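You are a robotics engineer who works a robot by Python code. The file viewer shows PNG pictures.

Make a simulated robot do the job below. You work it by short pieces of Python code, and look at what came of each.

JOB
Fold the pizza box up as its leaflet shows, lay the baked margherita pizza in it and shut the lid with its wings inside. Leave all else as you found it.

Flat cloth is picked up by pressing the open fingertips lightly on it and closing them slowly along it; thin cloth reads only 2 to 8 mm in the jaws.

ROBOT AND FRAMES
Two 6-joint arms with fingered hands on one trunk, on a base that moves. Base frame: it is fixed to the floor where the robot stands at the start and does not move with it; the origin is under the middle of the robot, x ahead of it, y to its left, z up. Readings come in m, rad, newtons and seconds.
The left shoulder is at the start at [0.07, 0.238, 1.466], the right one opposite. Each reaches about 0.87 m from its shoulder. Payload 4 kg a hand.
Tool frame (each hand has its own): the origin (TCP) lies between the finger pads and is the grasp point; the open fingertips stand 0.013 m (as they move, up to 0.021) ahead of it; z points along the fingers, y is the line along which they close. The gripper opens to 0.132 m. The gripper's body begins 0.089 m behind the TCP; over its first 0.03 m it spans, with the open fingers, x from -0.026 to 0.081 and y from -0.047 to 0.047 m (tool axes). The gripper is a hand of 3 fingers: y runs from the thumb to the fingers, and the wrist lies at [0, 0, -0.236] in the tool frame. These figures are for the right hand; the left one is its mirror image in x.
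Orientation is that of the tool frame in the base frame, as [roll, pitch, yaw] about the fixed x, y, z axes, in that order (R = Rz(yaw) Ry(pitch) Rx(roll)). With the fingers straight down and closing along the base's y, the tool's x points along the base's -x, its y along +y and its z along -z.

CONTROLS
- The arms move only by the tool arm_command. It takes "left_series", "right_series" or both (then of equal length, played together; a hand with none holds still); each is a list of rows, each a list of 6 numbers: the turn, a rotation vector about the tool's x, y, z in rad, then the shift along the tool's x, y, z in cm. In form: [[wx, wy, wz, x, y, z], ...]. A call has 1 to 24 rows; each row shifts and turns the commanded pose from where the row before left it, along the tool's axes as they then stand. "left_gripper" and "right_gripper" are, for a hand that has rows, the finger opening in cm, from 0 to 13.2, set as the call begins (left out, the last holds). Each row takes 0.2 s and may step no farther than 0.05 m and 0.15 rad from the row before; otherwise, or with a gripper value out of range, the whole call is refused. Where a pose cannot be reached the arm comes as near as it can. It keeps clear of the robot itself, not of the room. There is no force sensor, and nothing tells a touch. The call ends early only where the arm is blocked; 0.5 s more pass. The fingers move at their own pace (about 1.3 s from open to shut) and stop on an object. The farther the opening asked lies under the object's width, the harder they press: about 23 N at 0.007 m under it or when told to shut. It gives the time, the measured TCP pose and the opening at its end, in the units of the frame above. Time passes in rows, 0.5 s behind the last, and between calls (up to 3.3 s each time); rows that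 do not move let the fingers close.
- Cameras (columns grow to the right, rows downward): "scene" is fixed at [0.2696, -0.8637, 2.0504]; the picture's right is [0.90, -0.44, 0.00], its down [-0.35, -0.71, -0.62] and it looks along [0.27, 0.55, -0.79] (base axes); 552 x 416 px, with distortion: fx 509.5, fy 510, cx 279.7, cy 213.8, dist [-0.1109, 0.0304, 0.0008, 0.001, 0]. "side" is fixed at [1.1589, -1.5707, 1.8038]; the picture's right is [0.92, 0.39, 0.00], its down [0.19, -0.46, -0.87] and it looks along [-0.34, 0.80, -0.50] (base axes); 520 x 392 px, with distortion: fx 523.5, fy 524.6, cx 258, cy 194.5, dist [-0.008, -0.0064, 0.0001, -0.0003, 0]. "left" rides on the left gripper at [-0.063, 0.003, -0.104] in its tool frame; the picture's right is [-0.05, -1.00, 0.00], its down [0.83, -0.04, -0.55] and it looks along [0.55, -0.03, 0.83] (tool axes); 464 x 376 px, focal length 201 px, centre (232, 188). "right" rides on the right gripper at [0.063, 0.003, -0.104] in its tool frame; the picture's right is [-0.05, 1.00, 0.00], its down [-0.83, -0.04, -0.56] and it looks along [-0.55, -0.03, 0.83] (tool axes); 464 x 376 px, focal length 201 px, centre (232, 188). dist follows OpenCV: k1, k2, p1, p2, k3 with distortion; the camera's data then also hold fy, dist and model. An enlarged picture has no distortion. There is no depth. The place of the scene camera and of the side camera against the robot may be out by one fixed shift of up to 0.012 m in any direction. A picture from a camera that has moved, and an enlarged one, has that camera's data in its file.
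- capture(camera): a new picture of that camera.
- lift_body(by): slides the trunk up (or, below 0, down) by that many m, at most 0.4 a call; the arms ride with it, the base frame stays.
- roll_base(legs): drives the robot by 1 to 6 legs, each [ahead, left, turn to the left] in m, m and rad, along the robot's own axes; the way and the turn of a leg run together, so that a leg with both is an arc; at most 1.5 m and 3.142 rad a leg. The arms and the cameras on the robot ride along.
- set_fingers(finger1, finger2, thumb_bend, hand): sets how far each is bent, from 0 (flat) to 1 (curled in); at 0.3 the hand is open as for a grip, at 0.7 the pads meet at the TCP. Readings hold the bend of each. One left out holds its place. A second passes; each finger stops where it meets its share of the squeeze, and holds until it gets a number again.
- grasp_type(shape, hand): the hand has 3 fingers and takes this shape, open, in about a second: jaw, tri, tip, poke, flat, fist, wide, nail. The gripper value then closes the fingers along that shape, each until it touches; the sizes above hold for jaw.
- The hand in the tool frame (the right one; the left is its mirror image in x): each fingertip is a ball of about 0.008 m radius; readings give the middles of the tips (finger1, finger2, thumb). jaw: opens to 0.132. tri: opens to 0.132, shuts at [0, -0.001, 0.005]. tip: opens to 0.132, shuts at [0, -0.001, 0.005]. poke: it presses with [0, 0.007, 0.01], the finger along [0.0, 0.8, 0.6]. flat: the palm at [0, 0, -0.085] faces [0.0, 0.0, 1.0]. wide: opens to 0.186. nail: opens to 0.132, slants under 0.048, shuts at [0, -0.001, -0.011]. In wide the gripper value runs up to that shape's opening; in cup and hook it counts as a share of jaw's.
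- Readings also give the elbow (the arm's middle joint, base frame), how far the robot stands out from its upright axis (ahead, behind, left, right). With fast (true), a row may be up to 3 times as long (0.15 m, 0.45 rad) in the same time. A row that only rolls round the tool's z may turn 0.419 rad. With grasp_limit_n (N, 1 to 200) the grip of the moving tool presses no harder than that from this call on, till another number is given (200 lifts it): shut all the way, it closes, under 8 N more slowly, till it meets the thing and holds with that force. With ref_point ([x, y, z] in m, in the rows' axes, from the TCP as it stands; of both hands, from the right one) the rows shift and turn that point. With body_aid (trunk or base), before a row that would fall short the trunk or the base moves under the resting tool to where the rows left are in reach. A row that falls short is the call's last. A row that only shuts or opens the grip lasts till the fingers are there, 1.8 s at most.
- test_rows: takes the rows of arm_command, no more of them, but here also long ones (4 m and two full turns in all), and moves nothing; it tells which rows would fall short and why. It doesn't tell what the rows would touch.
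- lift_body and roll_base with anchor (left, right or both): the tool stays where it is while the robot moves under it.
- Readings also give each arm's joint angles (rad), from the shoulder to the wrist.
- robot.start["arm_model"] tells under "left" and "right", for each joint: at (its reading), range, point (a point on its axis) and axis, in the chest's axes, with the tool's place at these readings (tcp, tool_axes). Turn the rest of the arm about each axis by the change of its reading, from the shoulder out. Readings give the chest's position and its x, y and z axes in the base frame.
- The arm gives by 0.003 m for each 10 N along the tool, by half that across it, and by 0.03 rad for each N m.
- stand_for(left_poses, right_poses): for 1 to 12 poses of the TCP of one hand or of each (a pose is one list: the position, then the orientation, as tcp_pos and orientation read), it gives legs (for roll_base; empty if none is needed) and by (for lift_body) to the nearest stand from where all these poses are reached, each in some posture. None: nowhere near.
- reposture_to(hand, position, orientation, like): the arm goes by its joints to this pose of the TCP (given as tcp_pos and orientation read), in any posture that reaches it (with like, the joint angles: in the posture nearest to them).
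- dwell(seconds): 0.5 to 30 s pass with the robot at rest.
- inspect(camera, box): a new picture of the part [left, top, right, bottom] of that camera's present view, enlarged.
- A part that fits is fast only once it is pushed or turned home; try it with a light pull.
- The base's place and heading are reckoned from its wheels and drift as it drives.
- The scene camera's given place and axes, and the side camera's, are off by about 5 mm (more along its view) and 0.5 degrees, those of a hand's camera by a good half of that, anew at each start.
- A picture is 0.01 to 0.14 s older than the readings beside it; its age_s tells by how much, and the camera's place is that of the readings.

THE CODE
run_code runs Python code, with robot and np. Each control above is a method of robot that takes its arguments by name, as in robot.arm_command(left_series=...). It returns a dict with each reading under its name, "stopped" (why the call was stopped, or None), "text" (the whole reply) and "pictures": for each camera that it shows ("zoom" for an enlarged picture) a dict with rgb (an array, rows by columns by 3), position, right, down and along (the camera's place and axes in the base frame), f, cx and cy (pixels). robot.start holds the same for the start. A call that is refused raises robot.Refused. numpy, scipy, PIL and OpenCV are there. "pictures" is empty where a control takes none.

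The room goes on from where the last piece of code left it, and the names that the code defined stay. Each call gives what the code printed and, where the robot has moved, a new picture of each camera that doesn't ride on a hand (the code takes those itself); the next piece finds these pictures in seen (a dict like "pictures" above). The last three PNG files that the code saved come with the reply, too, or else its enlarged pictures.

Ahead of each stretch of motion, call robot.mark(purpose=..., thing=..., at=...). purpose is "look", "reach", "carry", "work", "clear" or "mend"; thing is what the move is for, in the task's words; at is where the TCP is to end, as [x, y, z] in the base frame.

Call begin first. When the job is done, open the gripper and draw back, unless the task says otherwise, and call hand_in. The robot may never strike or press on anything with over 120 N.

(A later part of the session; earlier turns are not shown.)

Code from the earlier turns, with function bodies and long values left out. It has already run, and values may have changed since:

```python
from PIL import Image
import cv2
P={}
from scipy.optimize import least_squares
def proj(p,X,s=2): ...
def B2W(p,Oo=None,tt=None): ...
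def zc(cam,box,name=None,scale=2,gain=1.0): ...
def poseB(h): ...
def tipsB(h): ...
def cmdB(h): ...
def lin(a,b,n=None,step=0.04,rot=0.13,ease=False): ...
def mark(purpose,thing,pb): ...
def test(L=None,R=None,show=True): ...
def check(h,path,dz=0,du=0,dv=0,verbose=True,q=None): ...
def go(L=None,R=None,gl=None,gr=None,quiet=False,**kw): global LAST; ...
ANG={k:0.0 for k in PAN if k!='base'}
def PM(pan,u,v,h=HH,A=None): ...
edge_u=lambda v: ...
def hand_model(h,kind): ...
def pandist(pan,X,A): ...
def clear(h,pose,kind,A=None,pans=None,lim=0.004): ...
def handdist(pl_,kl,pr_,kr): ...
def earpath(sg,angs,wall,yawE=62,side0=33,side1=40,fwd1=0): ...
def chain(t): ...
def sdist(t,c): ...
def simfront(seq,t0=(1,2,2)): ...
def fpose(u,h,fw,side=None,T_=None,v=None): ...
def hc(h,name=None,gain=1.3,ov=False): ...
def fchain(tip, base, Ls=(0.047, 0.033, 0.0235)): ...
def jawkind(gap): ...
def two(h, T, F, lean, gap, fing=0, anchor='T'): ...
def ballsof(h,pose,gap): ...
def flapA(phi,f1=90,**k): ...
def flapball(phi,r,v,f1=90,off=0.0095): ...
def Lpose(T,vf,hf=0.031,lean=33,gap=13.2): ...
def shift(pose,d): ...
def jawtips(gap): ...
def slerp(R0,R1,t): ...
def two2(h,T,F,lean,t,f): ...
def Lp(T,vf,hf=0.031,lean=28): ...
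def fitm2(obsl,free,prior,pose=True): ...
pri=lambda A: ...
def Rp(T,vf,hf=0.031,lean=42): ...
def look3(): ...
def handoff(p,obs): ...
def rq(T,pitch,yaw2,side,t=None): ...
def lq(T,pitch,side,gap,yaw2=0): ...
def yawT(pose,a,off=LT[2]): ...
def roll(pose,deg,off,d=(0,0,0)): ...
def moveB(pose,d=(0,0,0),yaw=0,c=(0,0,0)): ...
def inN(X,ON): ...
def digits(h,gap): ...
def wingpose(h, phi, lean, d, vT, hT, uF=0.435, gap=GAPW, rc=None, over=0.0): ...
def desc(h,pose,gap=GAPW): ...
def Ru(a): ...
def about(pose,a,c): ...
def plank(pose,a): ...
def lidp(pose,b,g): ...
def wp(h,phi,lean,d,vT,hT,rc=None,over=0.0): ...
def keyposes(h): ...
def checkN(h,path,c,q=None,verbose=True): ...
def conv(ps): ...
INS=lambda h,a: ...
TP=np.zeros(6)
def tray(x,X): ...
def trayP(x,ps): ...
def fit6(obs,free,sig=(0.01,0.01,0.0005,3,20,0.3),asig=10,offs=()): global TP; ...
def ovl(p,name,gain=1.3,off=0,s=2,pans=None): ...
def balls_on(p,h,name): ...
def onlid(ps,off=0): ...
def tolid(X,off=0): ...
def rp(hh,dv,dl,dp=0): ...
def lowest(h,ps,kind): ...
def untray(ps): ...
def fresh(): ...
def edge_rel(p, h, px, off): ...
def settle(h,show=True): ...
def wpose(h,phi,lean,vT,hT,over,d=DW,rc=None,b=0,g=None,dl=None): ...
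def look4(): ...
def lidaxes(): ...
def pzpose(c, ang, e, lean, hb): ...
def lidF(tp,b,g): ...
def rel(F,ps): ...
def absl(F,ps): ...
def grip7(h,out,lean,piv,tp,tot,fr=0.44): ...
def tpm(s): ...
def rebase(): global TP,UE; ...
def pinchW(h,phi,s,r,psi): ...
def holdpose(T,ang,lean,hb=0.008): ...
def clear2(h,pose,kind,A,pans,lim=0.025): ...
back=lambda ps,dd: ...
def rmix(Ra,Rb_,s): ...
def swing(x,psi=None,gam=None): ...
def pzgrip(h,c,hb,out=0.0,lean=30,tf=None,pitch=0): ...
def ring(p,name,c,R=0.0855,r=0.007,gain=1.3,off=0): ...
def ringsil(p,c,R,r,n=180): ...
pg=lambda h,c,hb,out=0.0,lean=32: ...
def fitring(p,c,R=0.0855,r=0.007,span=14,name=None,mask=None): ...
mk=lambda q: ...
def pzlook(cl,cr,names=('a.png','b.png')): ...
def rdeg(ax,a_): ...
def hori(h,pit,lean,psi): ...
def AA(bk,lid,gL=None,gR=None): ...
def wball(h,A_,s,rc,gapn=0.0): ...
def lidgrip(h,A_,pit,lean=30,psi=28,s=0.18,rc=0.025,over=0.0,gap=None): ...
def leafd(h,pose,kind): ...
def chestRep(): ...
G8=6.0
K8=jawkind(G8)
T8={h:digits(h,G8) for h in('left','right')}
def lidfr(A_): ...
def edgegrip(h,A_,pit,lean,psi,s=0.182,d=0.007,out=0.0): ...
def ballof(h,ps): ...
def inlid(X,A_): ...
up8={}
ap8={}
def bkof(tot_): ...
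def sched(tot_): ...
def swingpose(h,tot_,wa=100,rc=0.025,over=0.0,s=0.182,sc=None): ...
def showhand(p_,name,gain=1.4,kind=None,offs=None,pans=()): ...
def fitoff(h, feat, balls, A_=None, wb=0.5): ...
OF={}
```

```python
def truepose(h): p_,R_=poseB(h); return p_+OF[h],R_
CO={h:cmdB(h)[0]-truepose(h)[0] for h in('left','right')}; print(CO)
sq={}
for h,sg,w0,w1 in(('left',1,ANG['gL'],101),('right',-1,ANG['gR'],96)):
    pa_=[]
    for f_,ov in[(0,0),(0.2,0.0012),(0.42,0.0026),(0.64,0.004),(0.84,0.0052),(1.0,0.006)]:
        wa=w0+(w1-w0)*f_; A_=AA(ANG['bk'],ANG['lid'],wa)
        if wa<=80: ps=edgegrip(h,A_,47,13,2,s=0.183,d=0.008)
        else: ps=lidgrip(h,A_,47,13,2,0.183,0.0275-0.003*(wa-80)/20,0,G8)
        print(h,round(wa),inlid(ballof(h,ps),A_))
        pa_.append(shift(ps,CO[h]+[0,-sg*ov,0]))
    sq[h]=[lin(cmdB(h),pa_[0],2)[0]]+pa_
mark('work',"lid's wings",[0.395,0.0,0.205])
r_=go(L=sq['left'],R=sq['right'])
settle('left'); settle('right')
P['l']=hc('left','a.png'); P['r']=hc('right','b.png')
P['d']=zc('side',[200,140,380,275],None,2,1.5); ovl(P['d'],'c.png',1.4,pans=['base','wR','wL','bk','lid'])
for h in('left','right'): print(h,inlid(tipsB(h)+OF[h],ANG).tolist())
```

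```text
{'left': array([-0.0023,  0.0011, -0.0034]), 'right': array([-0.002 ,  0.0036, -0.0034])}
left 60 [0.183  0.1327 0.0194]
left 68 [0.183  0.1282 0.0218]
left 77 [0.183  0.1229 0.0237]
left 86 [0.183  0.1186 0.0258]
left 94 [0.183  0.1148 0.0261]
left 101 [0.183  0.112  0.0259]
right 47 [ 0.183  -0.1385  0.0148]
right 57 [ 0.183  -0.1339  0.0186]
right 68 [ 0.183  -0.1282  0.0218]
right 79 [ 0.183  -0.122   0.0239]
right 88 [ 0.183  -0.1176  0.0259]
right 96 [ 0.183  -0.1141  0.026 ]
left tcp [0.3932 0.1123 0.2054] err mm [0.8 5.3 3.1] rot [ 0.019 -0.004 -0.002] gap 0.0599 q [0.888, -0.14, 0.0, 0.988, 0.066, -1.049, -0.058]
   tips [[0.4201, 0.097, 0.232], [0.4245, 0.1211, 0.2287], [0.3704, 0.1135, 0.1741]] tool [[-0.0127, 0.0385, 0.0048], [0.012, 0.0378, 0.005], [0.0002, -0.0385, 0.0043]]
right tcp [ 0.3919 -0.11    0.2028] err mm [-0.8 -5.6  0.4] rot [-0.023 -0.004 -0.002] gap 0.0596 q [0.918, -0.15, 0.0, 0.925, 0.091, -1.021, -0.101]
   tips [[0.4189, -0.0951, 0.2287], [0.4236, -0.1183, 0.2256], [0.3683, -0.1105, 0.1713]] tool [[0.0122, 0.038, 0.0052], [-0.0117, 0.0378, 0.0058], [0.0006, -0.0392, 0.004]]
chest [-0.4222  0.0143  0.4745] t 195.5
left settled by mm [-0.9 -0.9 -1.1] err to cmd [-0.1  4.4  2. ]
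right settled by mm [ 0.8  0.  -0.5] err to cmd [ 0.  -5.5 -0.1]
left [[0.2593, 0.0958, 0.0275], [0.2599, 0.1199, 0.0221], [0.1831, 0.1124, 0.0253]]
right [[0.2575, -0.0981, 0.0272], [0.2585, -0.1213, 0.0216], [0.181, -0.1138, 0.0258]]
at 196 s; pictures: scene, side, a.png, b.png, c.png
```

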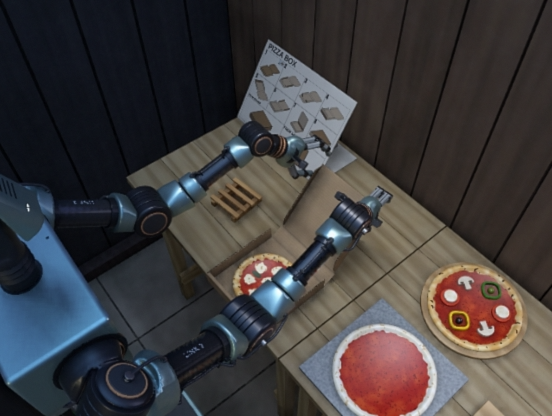

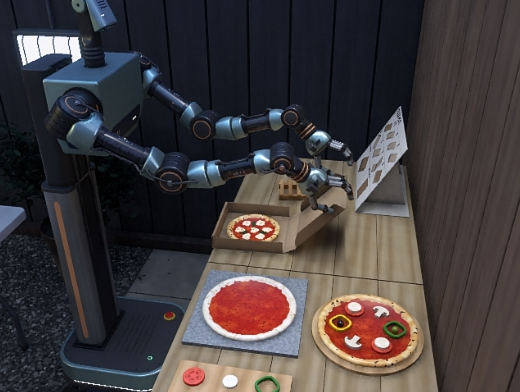

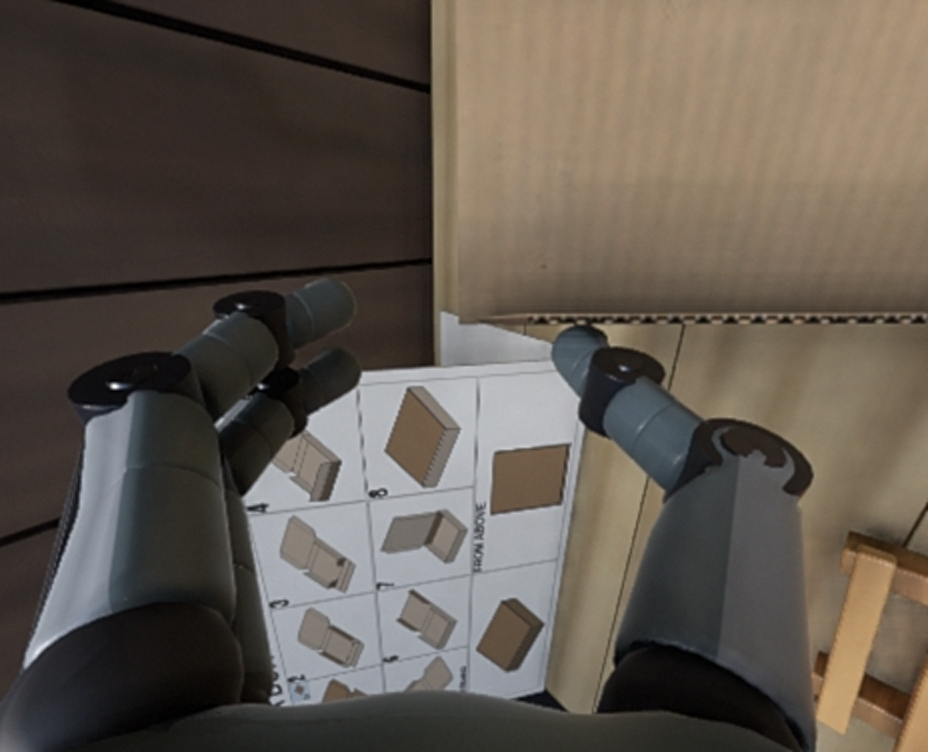

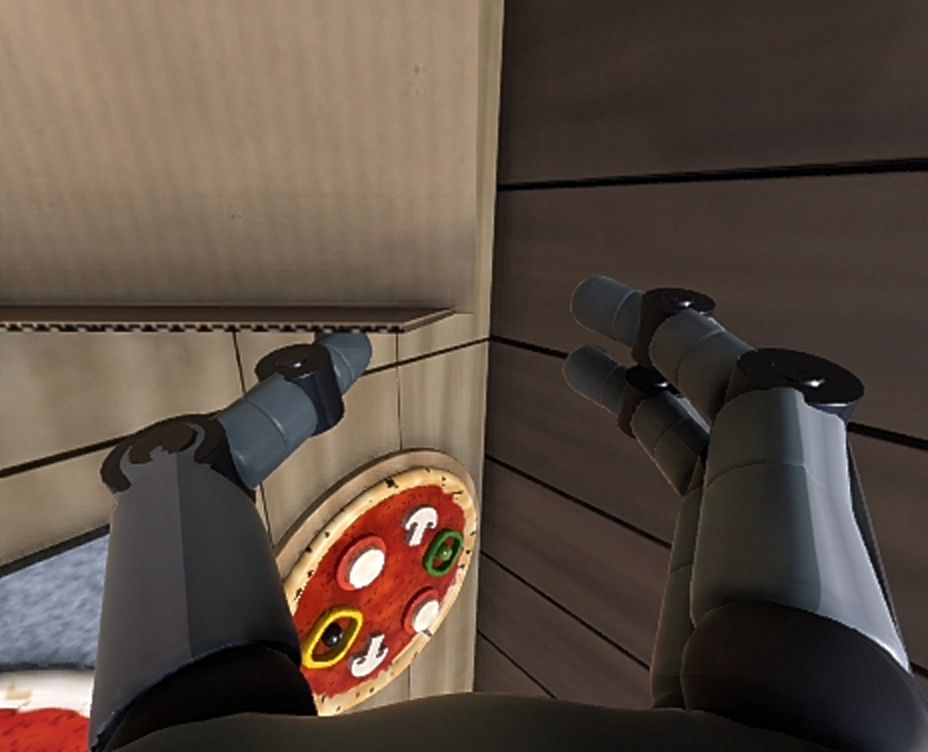

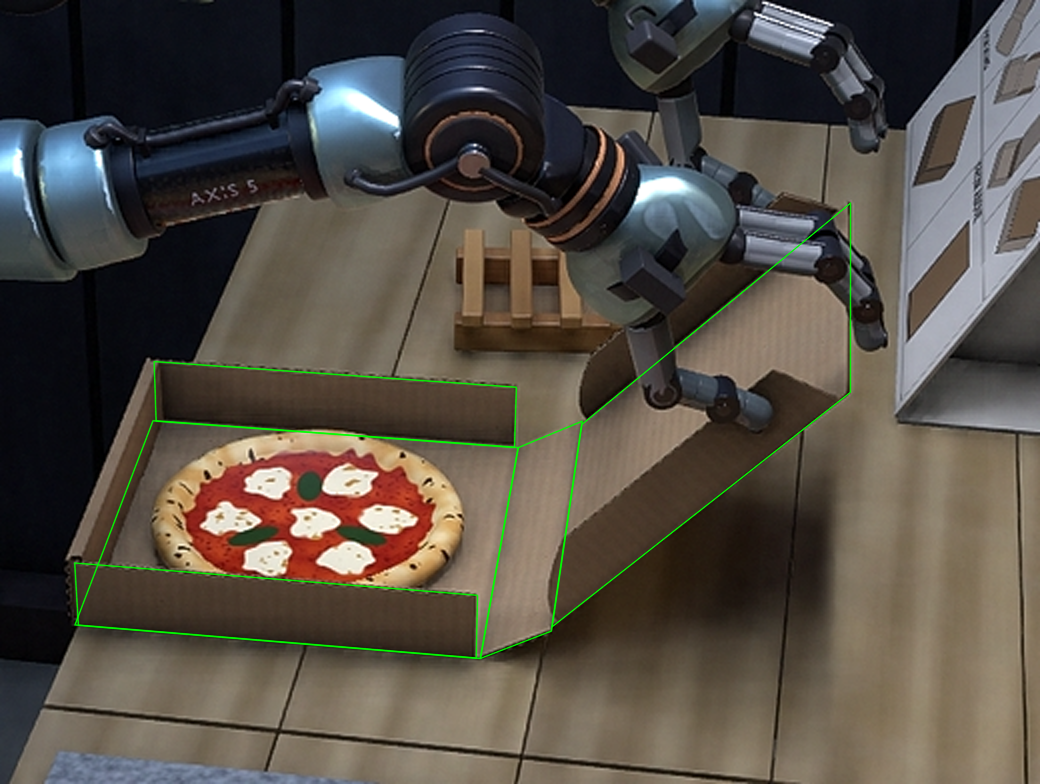

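```python
P['s']=zc('scene',[265,140,365,235],None,2,1.5); P['e']=zc('side',[290,160,360,230],None,2,1.5)
A1=AA(ANG['bk'],ANG['lid'],101,96); sv_=dict(ANG); ANG.update(A1)
ovl(P['s'],'a.png',1.6,pans=['lid','gL','gR']); ovl(P['e'],'b.png',2.0,pans=['lid','gL','gR'])
ims=[]
for h,p_ in(('left',P['l']),('right',P['r'])):
    ovl(p_,'t.png',1.3,off=-OF[h],pans=['lid','gL','gR']); ims.append(np.array(Image.open('t.png'))[240:420,250:700])
Image.fromarray(cv2.resize(np.vstack(ims),None,fx=2.2,fy=2.2,interpolation=cv2.INTER_CUBIC)).save('c.png')
```

```text
at 196 s; pictures: b.png, t.png, c.png
```

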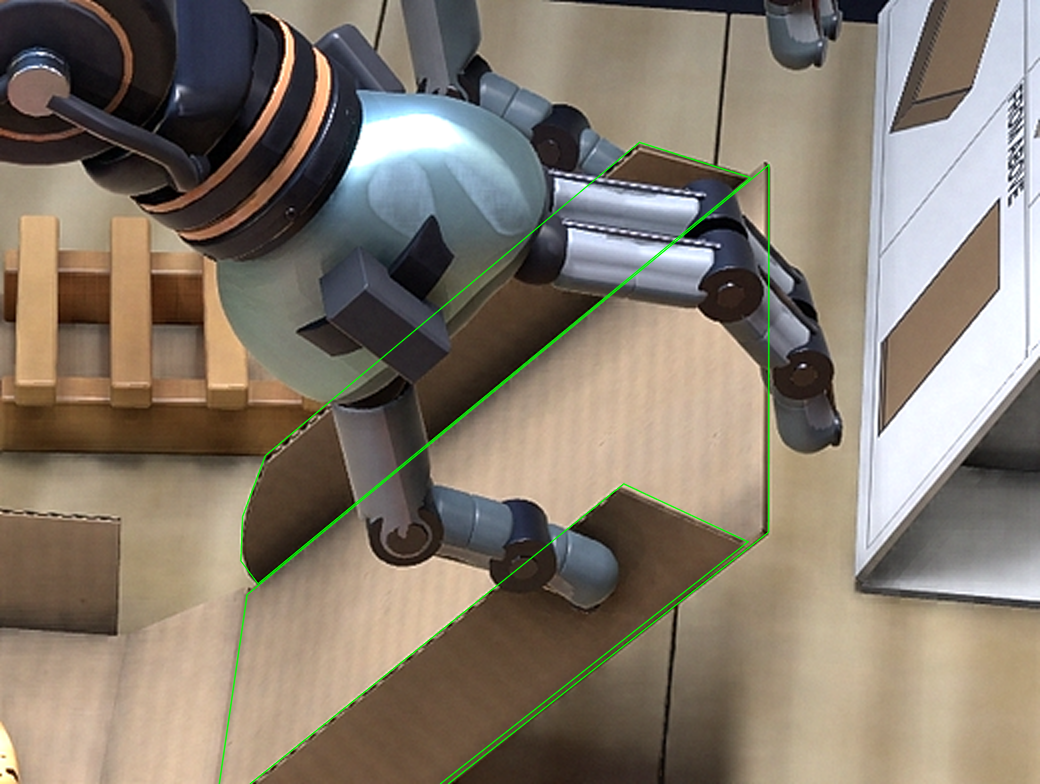

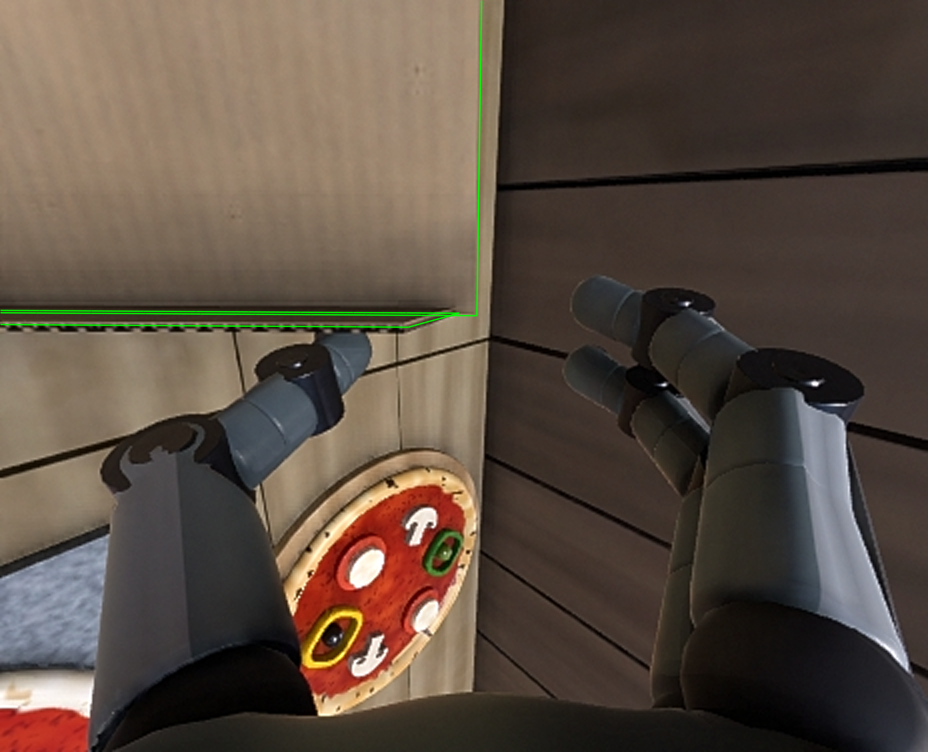

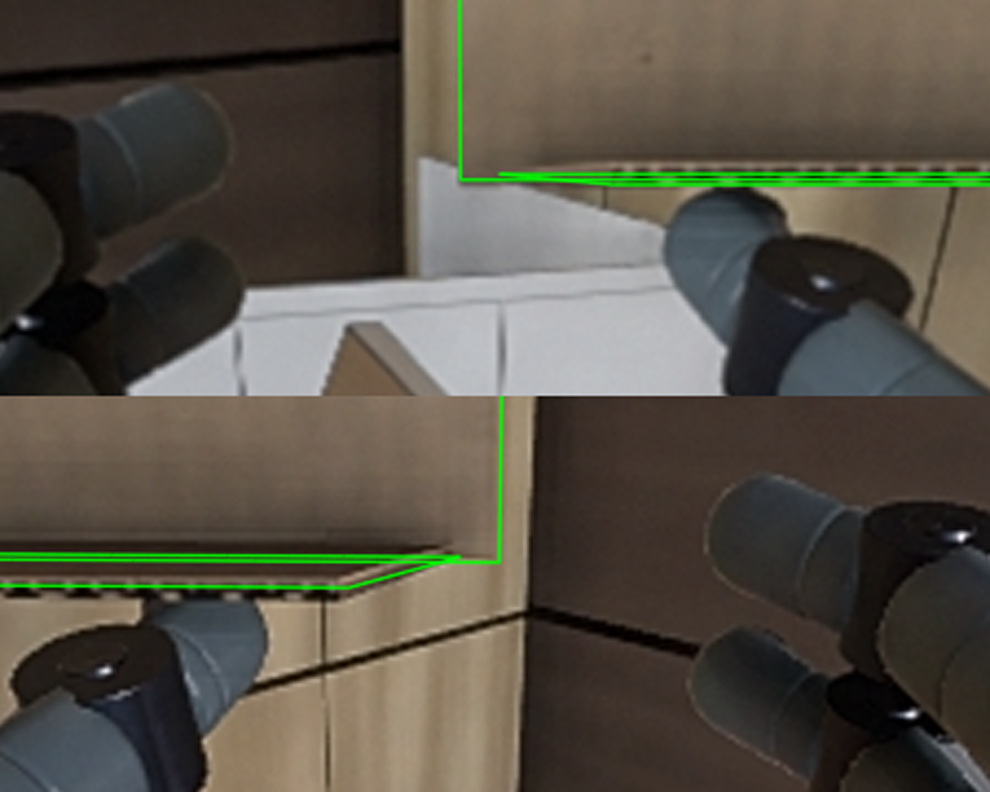

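```python
def sched(tot_):
    return (float(np.interp(tot_,[47,90,130,169],[47,40,28,9])),float(np.interp(tot_,[47,90,130,169],[13,22,30.5,32])),float(np.interp(tot_,[47,100,130,169],[2,4,13,24])))
OF1={'left':np.array([0.0005,0.0005,0]),'right':np.array([0.0003,-0.0007,0])}; OF0={h:OF[h].copy() for h in OF}
def ofat(h,u_): f_=np.clip((u_-0.10)/0.29,0,1); return OF1[h]+(OF0[h]-OF1[h])*f_
def ballpose(h,tot_,bl,sc=None,bk=None):
    bk=bkof(tot_) if bk is None else bk; A_=AA(bk,tot_-bk); o_,es,ev_,ed=lidfr(A_); R_=hori(h,*(sc or sched(tot_)))
    return (o_+es*bl[0]+ev_*bl[1]+ed*bl[2]-R_@T8[h][0],R_)
BL={}; DF={}
for h in('left','right'):
    p_,R_=truepose(h); BL[h]=inlid(ballof(h,(p_,R_)),ANG); DF[h]=ballof(h,cmdB(h))-ballof(h,poseB(h)); print(h,BL[h],DF[h])
tot0=ANG['bk']+ANG['lid']; n_=12; s_=np.arange(1,n_+1)/n_; s_=0.6*s_+0.4*(3*s_**2-2*s_**3); sw={}
for h,sg in(('left',1),('right',-1)):
    sw[h]=[]
    for f_ in s_:
        ps=ballpose(h,tot0+(125-tot0)*f_,BL[h]); sw[h].append(shift(ps,DF[h]-ofat(h,ps[0][0])+[0,-sg*0.0006*min(1,3*f_),0]))
    print(h,'first step',np.round((sw[h][0][0]-cmdB(h)[0])*1000,1)); check(h,sw[h])
rest={h:[shift(ballpose(h,x1,BL[h]),DF[h]) for x1 in np.linspace(130,168.5,8)] for h in sw}
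t=test(sw['left']+rest['left'],sw['right']+rest['right'])
for h in sw:
    for x1 in(80,90,100,110,168.5):
        ps=ballpose(h,x1,BL[h]); A_=AA(bkof(x1),x1-bkof(x1),103,94); print(h,x1,clear2(h,ps,K8,A_,['lid','gL','gR','wL','wR'],0.015),inlid(ps[0]+ps[1]@(T8[h][1]*[-1,1,1]),A_))
```

```text
left [0.1829 0.1119 0.0241] [ 0.0001 -0.0051 -0.002 ]
right [ 0.1816 -0.114   0.0241] [-0.0001  0.0063  0.0001]
left first step [-12.6  -0.2   9. ]
left 12 err 0.0000 margin 0.24 chest 0.076 elbow 1.05 q [ 0.38 -0.1   0.    1.92  0.41 -1.77 -0.11]
right first step [-12.5   0.1   9. ]
right 12 err 0.0000 margin 0.24 chest 0.126 elbow 0.98 q [ 0.41 -0.06  0.    1.88  0.48 -1.77 -0.13]
every row is in reach
left 80 {'lid': ('th.tip', 13.7), 'gL': ('th.tip', -0.1)} [ 0.2413  0.1189 -0.0262]
left 90 {'lid': ('th.tip', 13.7), 'gL': ('th.tip', -0.1)} [ 0.23    0.1183 -0.037 ]
left 100 {'lid': ('th.tip', 13.7), 'gL': ('th.tip', -0.1)} [ 0.215   0.1177 -0.0461]
left 110 {'lid': ('th.tip', 13.7), 'gL': ('th.tip', -0.1)} [ 0.2     0.114  -0.0514]
left 168.5 {'lid': ('f2.tip', 2.0), 'gL': ('th.tip', -0.1), 'wL': ('th.tip', 4.3)} [ 0.1165  0.0946 -0.0118]
right 80 {'lid': ('th.tip', 14.2), 'gR': ('th.tip', -1.6)} [ 0.24   -0.121  -0.0262]
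right 90 {'lid': ('th.tip', 14.2), 'gR': ('th.tip', -1.6)} [ 0.2287 -0.1204 -0.037 ]
right 100 {'lid': ('th.tip', 14.2), 'gR': ('th.tip', -1.6)} [ 0.2137 -0.1198 -0.0461]
right 110 {'lid': ('th.tip', 14.2), 'gR': ('th.tip', -1.6)} [ 0.1987 -0.1161 -0.0514]
right 168.5 {'lid': ('f2.tip', 2.0), 'gR': ('th.tip', -1.6), 'wR': ('th.tip', 4.2)} [ 0.1152 -0.0967 -0.0118]
at 196 s; pictures: scene, side
```

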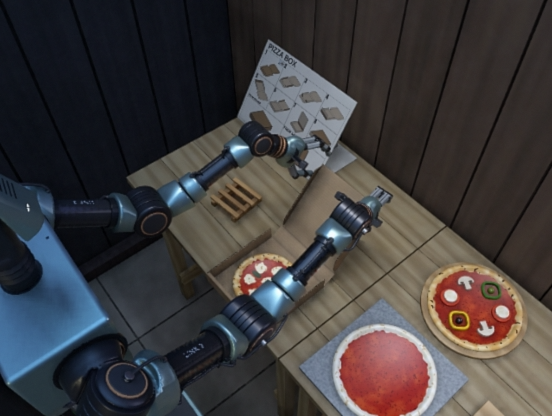

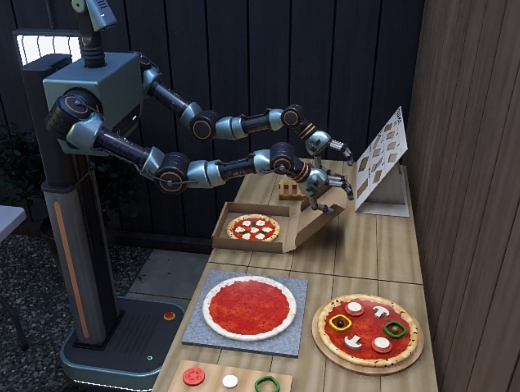

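```python
mark('work','lid',[0.15,0.0,0.195])
r_=go(L=sw['left'],R=sw['right'])
settle('left'); settle('right')
ANG.update(bk=bkof(125),lid=125-bkof(125),gL=103,gR=95)
for h in('left','right'): OF[h]=ofat(h,poseB(h)[0][0]); print(h,inlid(tipsB(h)+OF[h],ANG).tolist())
P['l']=hc('left',None); P['r']=hc('right',None); ovl(P['l'],'a.png',1.3,off=-OF['left']); ovl(P['r'],'b.png',1.3,off=-OF['right'])
P['d']=zc('side',[190,130,350,270],None,2,1.5); ovl(P['d'],'c.png',1.6)
```

```text
left tcp [0.1516 0.1053 0.2037] err mm [-0.6  3.4  4.6] rot [ 0.007 -0.001 -0.003] gap 0.0607 q [0.393, -0.087, 0.0, 1.93, 0.421, -1.782, -0.103]
   tips [[0.1793, 0.0852, 0.2259], [0.1891, 0.1063, 0.2176], [0.1213, 0.1102, 0.1784]] tool [[-0.0127, 0.0385, 0.0048], [0.012, 0.0378, 0.005], [-0.0004, -0.0396, 0.0039]]
right tcp [ 0.1506 -0.1047  0.2006] err mm [-2.6 -2.7  0.6] rot [-0.013 -0.004  0.002] gap 0.0614 q [0.412, -0.063, 0.0, 1.895, 0.464, -1.782, -0.136]
   tips [[0.1782, -0.0848, 0.222], [0.1882, -0.105, 0.2141], [0.1193, -0.1098, 0.1733]] tool [[0.0122, 0.038, 0.0052], [-0.0117, 0.0378, 0.0058], [0.0001, -0.0415, 0.0049]]
chest [-0.4243  0.0151  0.4742] t 198.5
left settled by mm [-0.5 -1.1 -2.2] err to cmd [-1.1  2.3  2.4]
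right settled by mm [ 0.2 -0.5  1.3] err to cmd [-2.4 -3.2  1.9]
left [[0.191, 0.0845, -0.0493], [0.1786, 0.1056, -0.0525], [0.1856, 0.1095, 0.0255]]
right [[0.1914, -0.0863, -0.0484], [0.1791, -0.1065, -0.0521], [0.1854, -0.1116, 0.0277]]
at 199 s; pictures: scene, side, a.png, b.png, c.png
```

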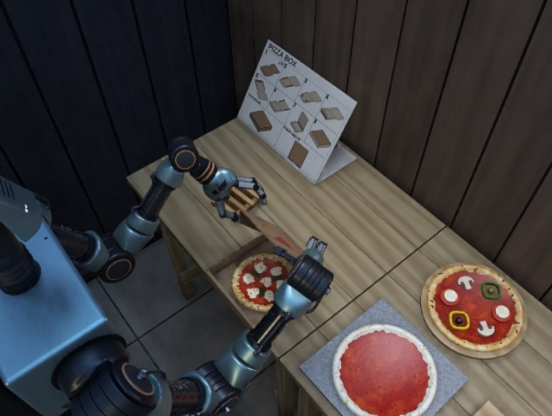

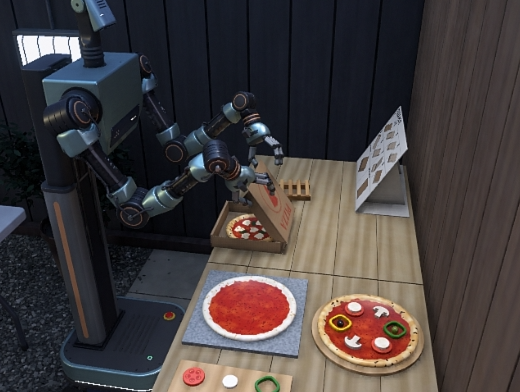

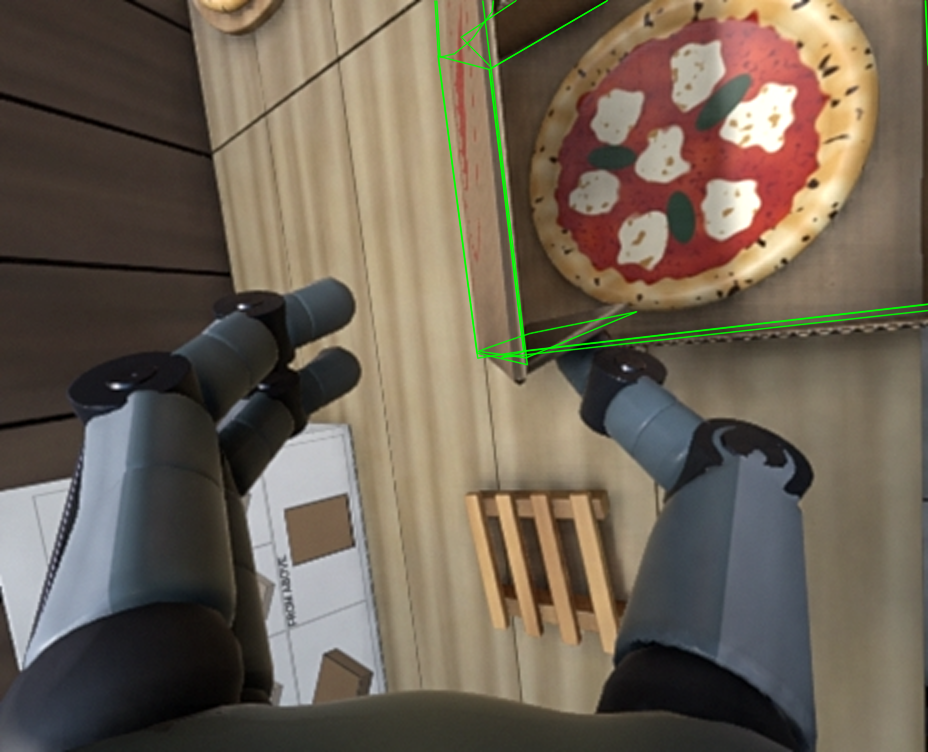

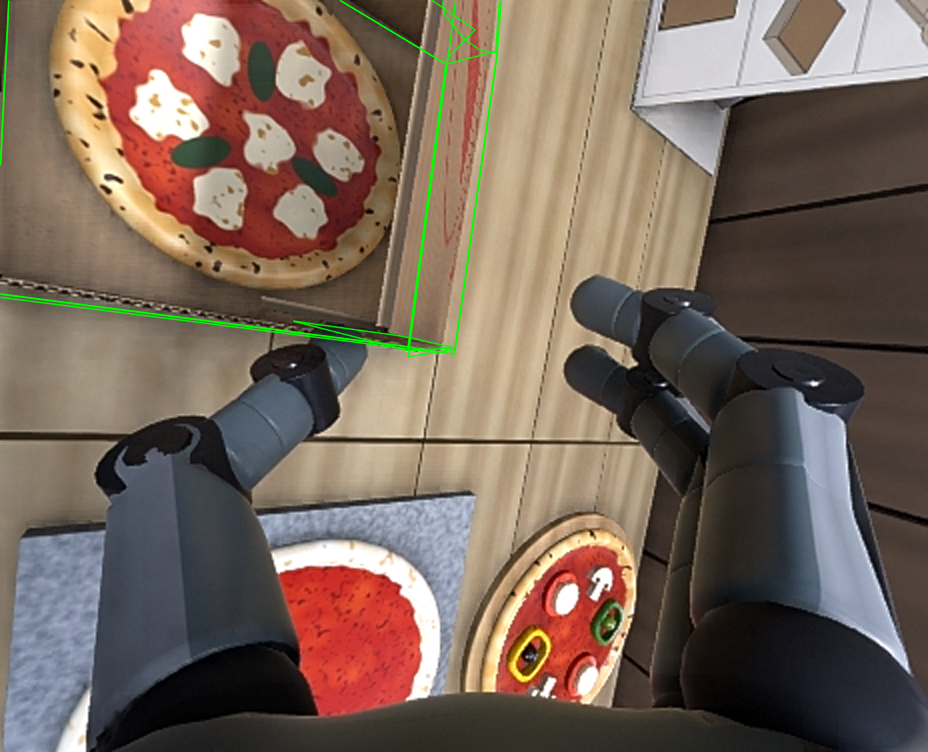

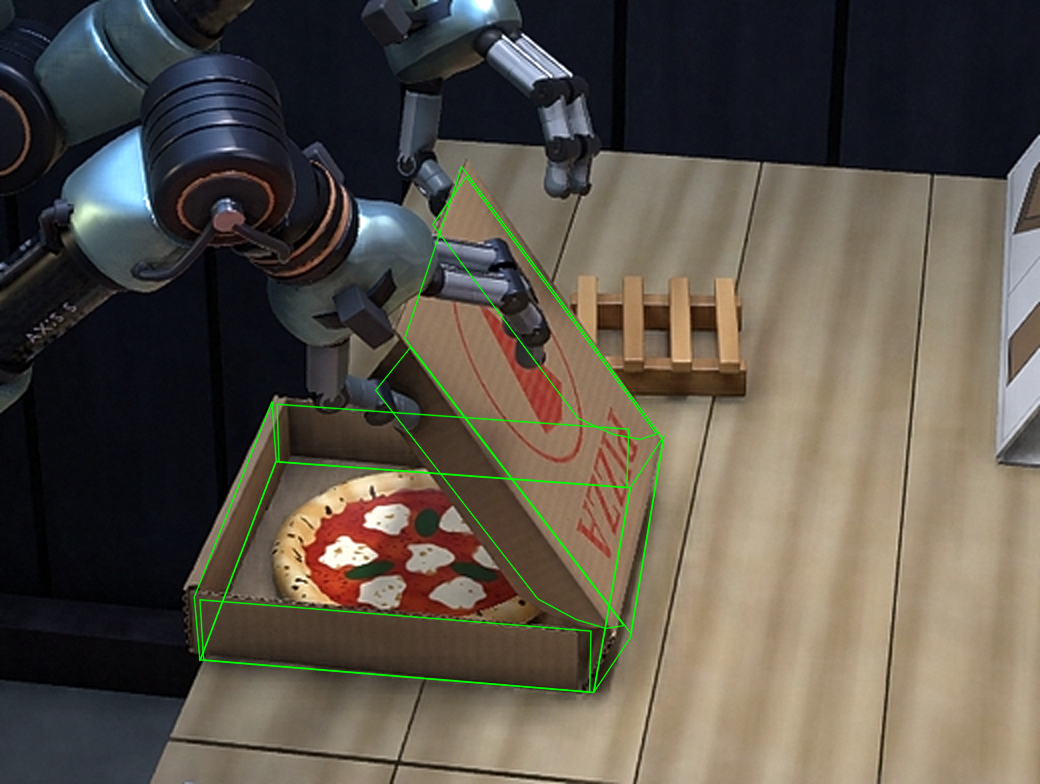

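```python
P['d']=zc('side',[200,150,310,265],'a.png',2,1.9)
P['s']=zc('scene',[195,190,345,345],'b.png',2,1.5)
P['l2']=zc('left',[220,110,370,230],'c.png',2,1.6)
```

```text
at 199 s; pictures: a.png, b.png, c.png
```

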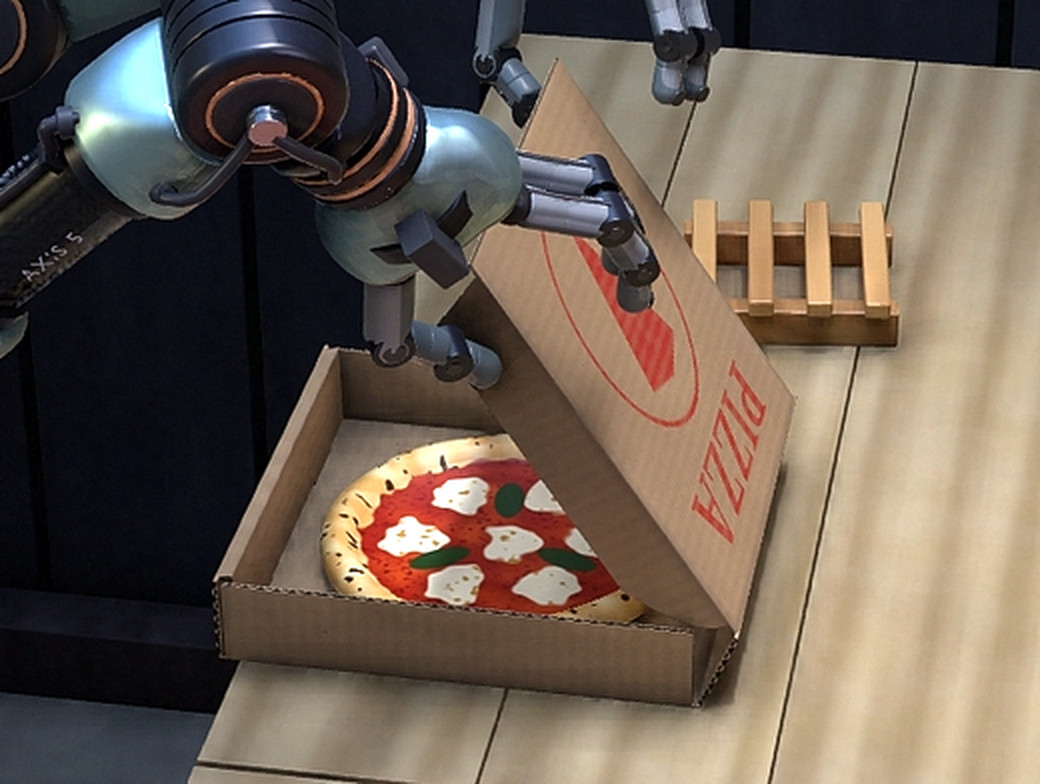

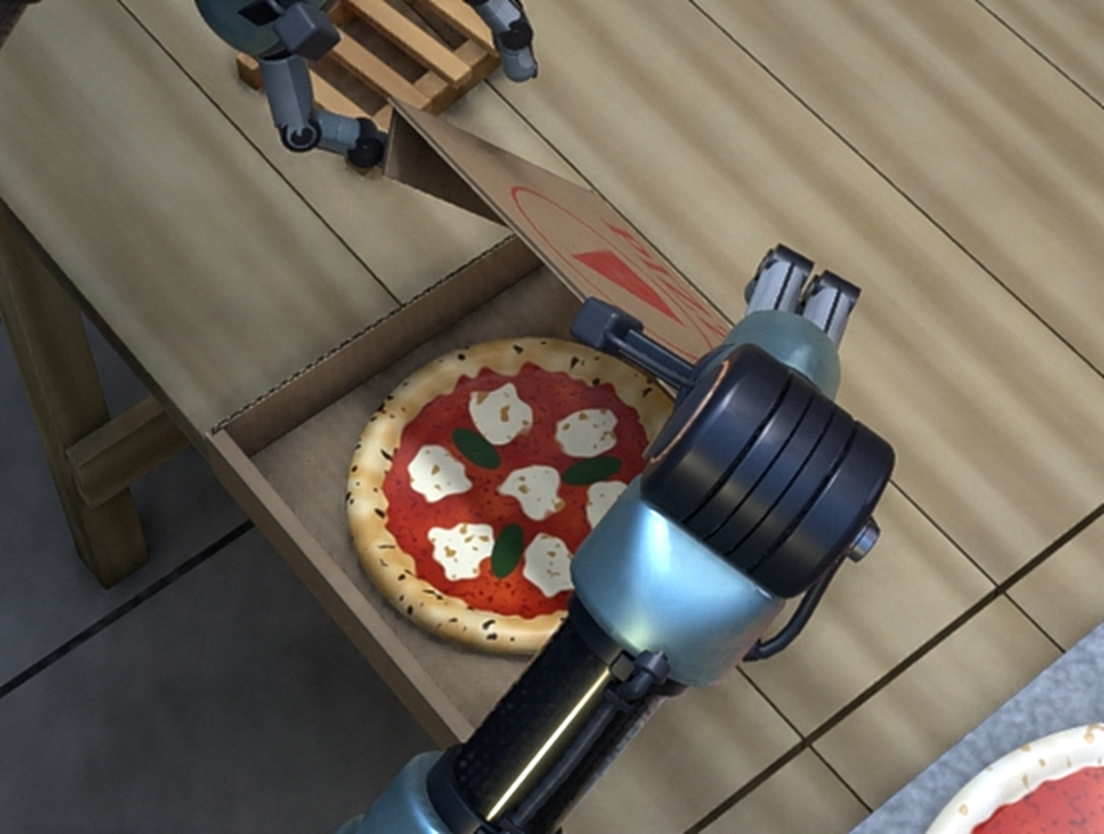

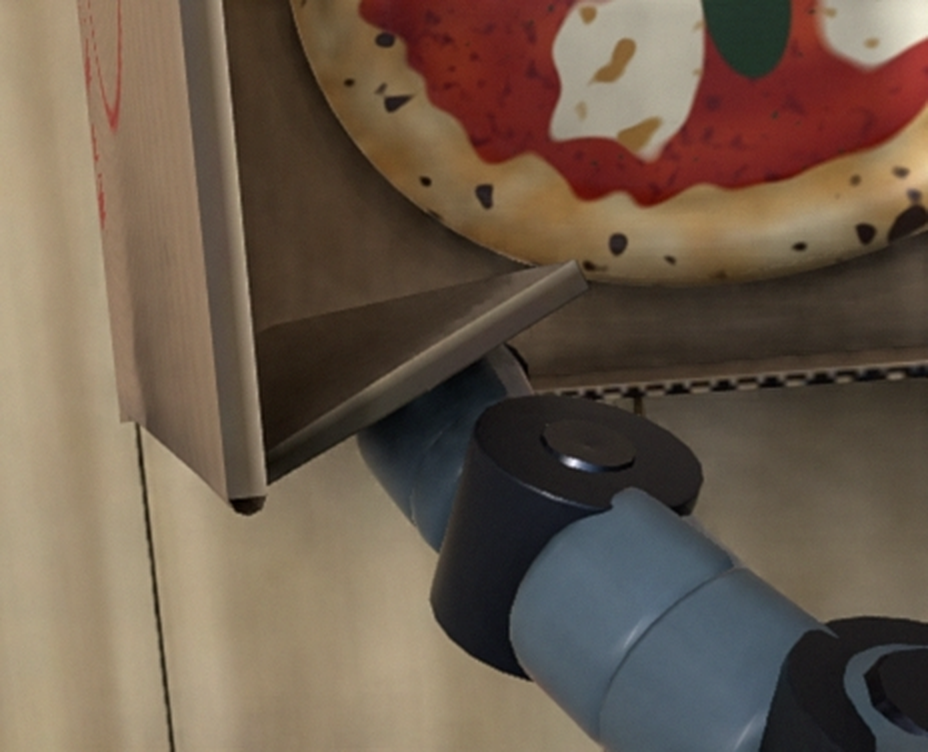

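```python
d_,s2_=P['d'],P['s']
ob=[(d_,('wR',0.2267,-0.1542),692,631),(d_,('base',0.2267,-0.1115),692,703),(d_,('wR',0,-0.1542),224,583),(d_,('base',0,-0.1115),223,656),(d_,('bk',0.274,-0.1115),738,636),(d_,('bk',0.274,0.1115),796,399),(d_,('lid',0.4965,0.1075),557,58),(d_,('wL',0,0.1542),336,349),(d_,('gR',0.318,-0.1417),619,583),
(s2_,('wL',0,0.1542),215,427),(s2_,('lid',0.4965,0.1075),390,97),(s2_,('gL',0.4767,0.1417),384,176),(s2_,('bk',0.274,0.1115),594,191),
(P['l'],('lid',0.4965,0.1075),520,378),(P['l'],('gL',0.4767,0.1417),628,307),(P['l'],('bk',0.274,0.1115),481,354),(P['r'],('lid',0.4965,-0.1075),385,329),(P['r'],('gR',0.4767,-0.1417),262,298)]
o2=fit6(ob,['bk','lid','gL','gR'],sig=(0.01,0.01,0.001,3,3,1.0),offs=[P['l'],P['r']])
for h,o_ in zip(('left','right'),o2): print(h,'ball in lid',inlid(tipsB(h)[2]-o_,ANG),'with OF',inlid(tipsB(h)[2]+OF[h],ANG))
ovl(P['d'],'a.png',1.9); ovl(P['l2'],'b.png',1.6,off=o2[0]); P['r2']=zc('right',[100,110,250,230],None,2,1.6); ovl(P['r2'],'c.png',1.6,off=o2[1])
```

```text
tray [-2.   2.6  0.3] [-2.57  0.09 -0.39] {'bk': 67.8, 'lid': 56.2, 'gL': 111.5, 'gR': 93.3} offs [array([-2.3, -1.1, -2.5]), array([-1.8,  2.2, -0.1])]
res [ 0.7 -0.3 -0.6  2.4 -1.9 -1.8  3.5 -1.1 -4.2  0.6  0.1 -3.6  0.8 -0.3 -0.7  0.4  3.7  3.3  0.1  2.9 -1.1 -1.  -0.4 -0.8  0.5  0.3  0.7  0.6 -0.3 -0.1 -1.8
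 -1.6 -0.1  0.5  0.2 -0.5]
left ball in lid [0.1854 0.1067 0.0266] with OF [0.184  0.1059 0.029 ]
right ball in lid [ 0.1762 -0.116   0.0228] with OF [ 0.1769 -0.115   0.0237]
at 199 s; pictures: a.png, b.png, c.png
```

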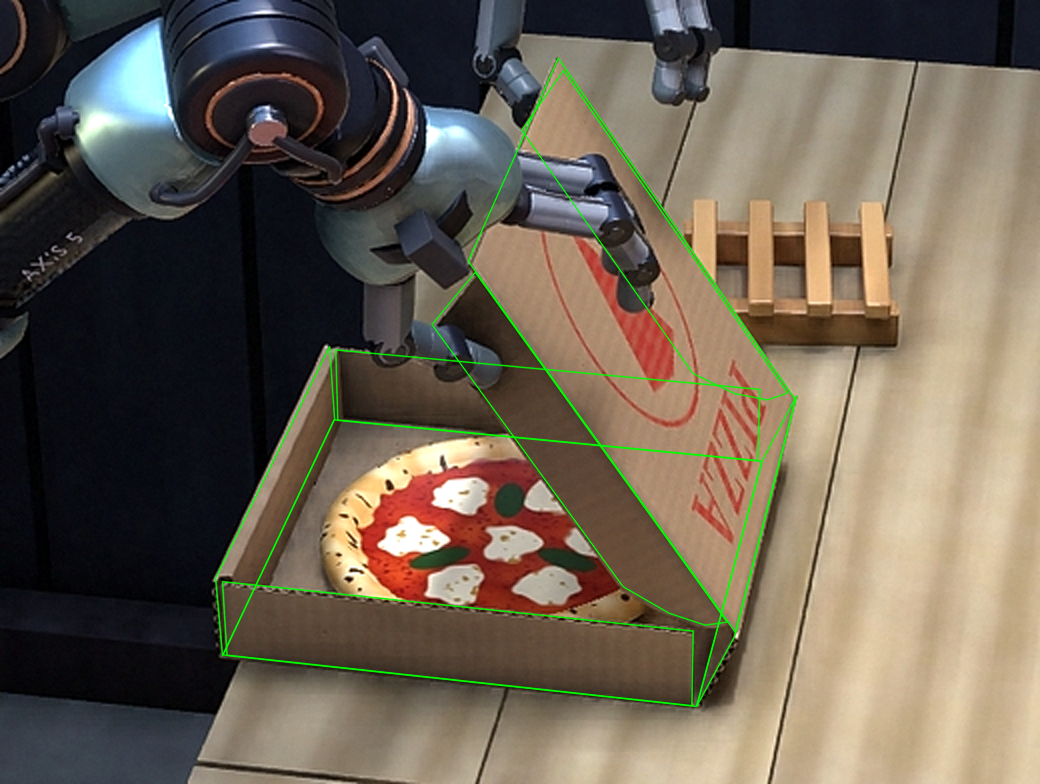

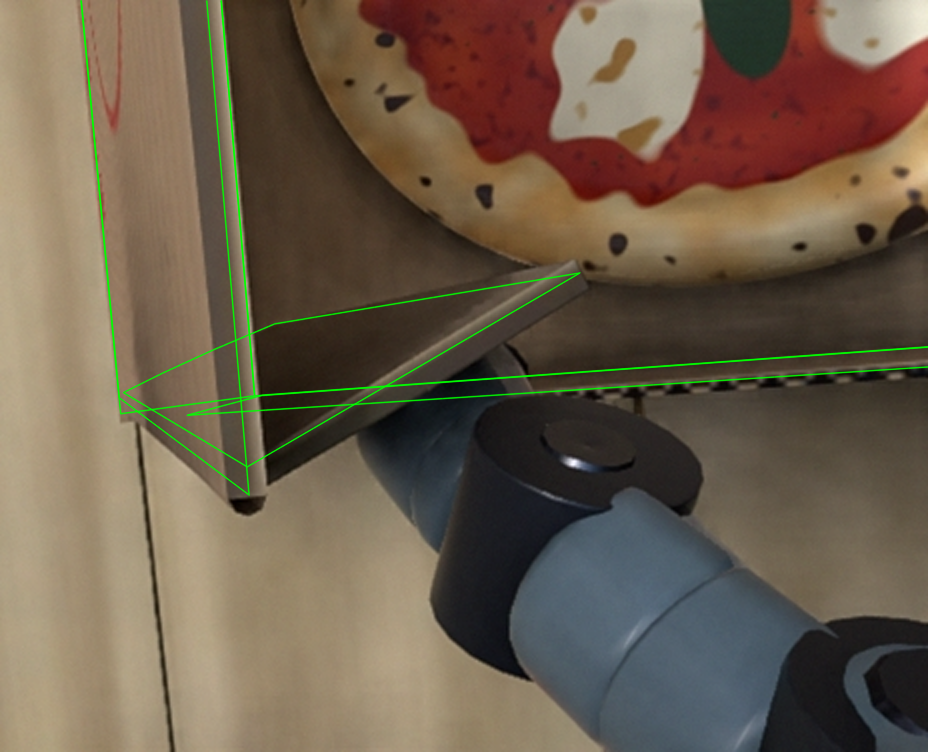

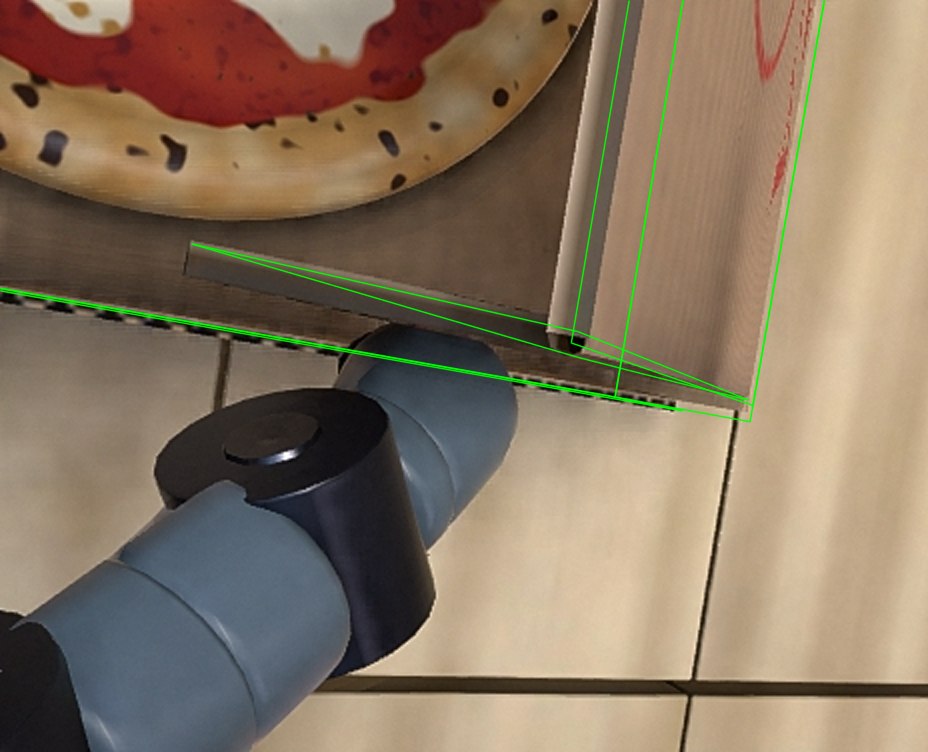

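```python
from scipy.optimize import brentq
for h,o_ in zip(('left','right'),o2): OF[h]=-o_*[1,1,0.5]
rebase()
for h in('left','right'):
    BL[h]=inlid(ballof(h,truepose(h)),ANG); DF[h]=ballof(h,cmdB(h))-ballof(h,poseB(h)); print(h,BL[h],DF[h],'thumb read',inlid(tipsB(h)[2]+OF[h],ANG))
tot0=ANG['bk']+ANG['lid']; bk0=ANG['bk']; TE=168.0; BKE=88.0; AE=AA(BKE,TE-BKE)
def f2of(h,ps): return ps[0]+ps[1]@(T8[h][1]*[-1,1,1])
ENDO={}; sw2={}
n_=9; s_=np.arange(1,n_+1)/n_; s_=0.45*s_+0.55*(3*s_**2-2*s_**3)
for h,le,psi_ in(('left',32,22),('right',30,27)):
    pit=brentq(lambda x1:inlid(f2of(h,ballpose(h,TE,BL[h],(x1,le,psi_),BKE)),AE)[2]+0.0078,-10,30); ENDO[h]=(pit,le,psi_)
    e_=ballpose(h,TE,BL[h],ENDO[h],BKE); print(h,ENDO[h],'thumb',np.round(ballof(h,e_),4),'f2',inlid(f2of(h,e_),AE),clear2(h,e_,K8,AE,['lid','wL','wR'],0.012))
    R0_=cmdB(h)[1]; sw2[h]=[]
    for f_ in s_:
        x1=tot0+(TE-tot0)*f_; bk=float(np.interp(x1,[tot0,145,159,TE],[bk0,74.5,81,BKE])); A_=AA(bk,x1-bk); o_,es,ev_,ed=lidfr(A_)
        R_=rmix(R0_,e_[1],f_); sw2[h].append((o_+es*BL[h][0]+ev_*BL[h][1]+ed*BL[h][2]-R_@T8[h][0]+DF[h]-OF[h],R_))
    print('first',np.round((sw2[h][0][0]-cmdB(h)[0])*1000,1)); check(h,sw2[h])
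t=test(sw2['left'],sw2['right'])
```

```text
frame [ 0.4254 -0.233   0.8023] 12.432944146593986 edge 0.005314296722818733 chest [-0.4223 -0.0117  0.4742]
left [0.1824 0.1073 0.0268] [ 0.0013 -0.0025 -0.0025] thumb read [0.1841 0.1078 0.0277]
right [ 0.1766 -0.1139  0.0198] [ 0.0022  0.0039 -0.0019] thumb read [ 0.1772 -0.1149  0.0225]
left (8.48121308283912, 32, 22) thumb [0.0466 0.1073 0.0554] f2 [ 0.1148  0.0921 -0.0078] {'lid': ('f2.tip', -2.0), 'wL': ('th.tip', 4.3)}
first [-7.3 -0.4 -7. ]
left 9 err 0.0000 margin 0.19 chest 0.075 elbow 1.72 q [ 0.25 -0.06  0.    1.72  0.51 -1.8  -0.27]
right (0.9032171220891123, 30, 27) thumb [ 0.0537 -0.1139  0.061 ] f2 [ 0.1074 -0.0928 -0.0078] {'lid': ('f2.tip', -2.0), 'wR': ('th.tip', 8.9)}
first [-7.1  0.5 -6.7]
right 9 err 0.0000 margin 0.12 chest 0.100 elbow 1.63 q [ 0.34 -0.07  0.    1.63  0.48 -1.89 -0.26]
every row is in reach
at 199 s; pictures: scene, side
```

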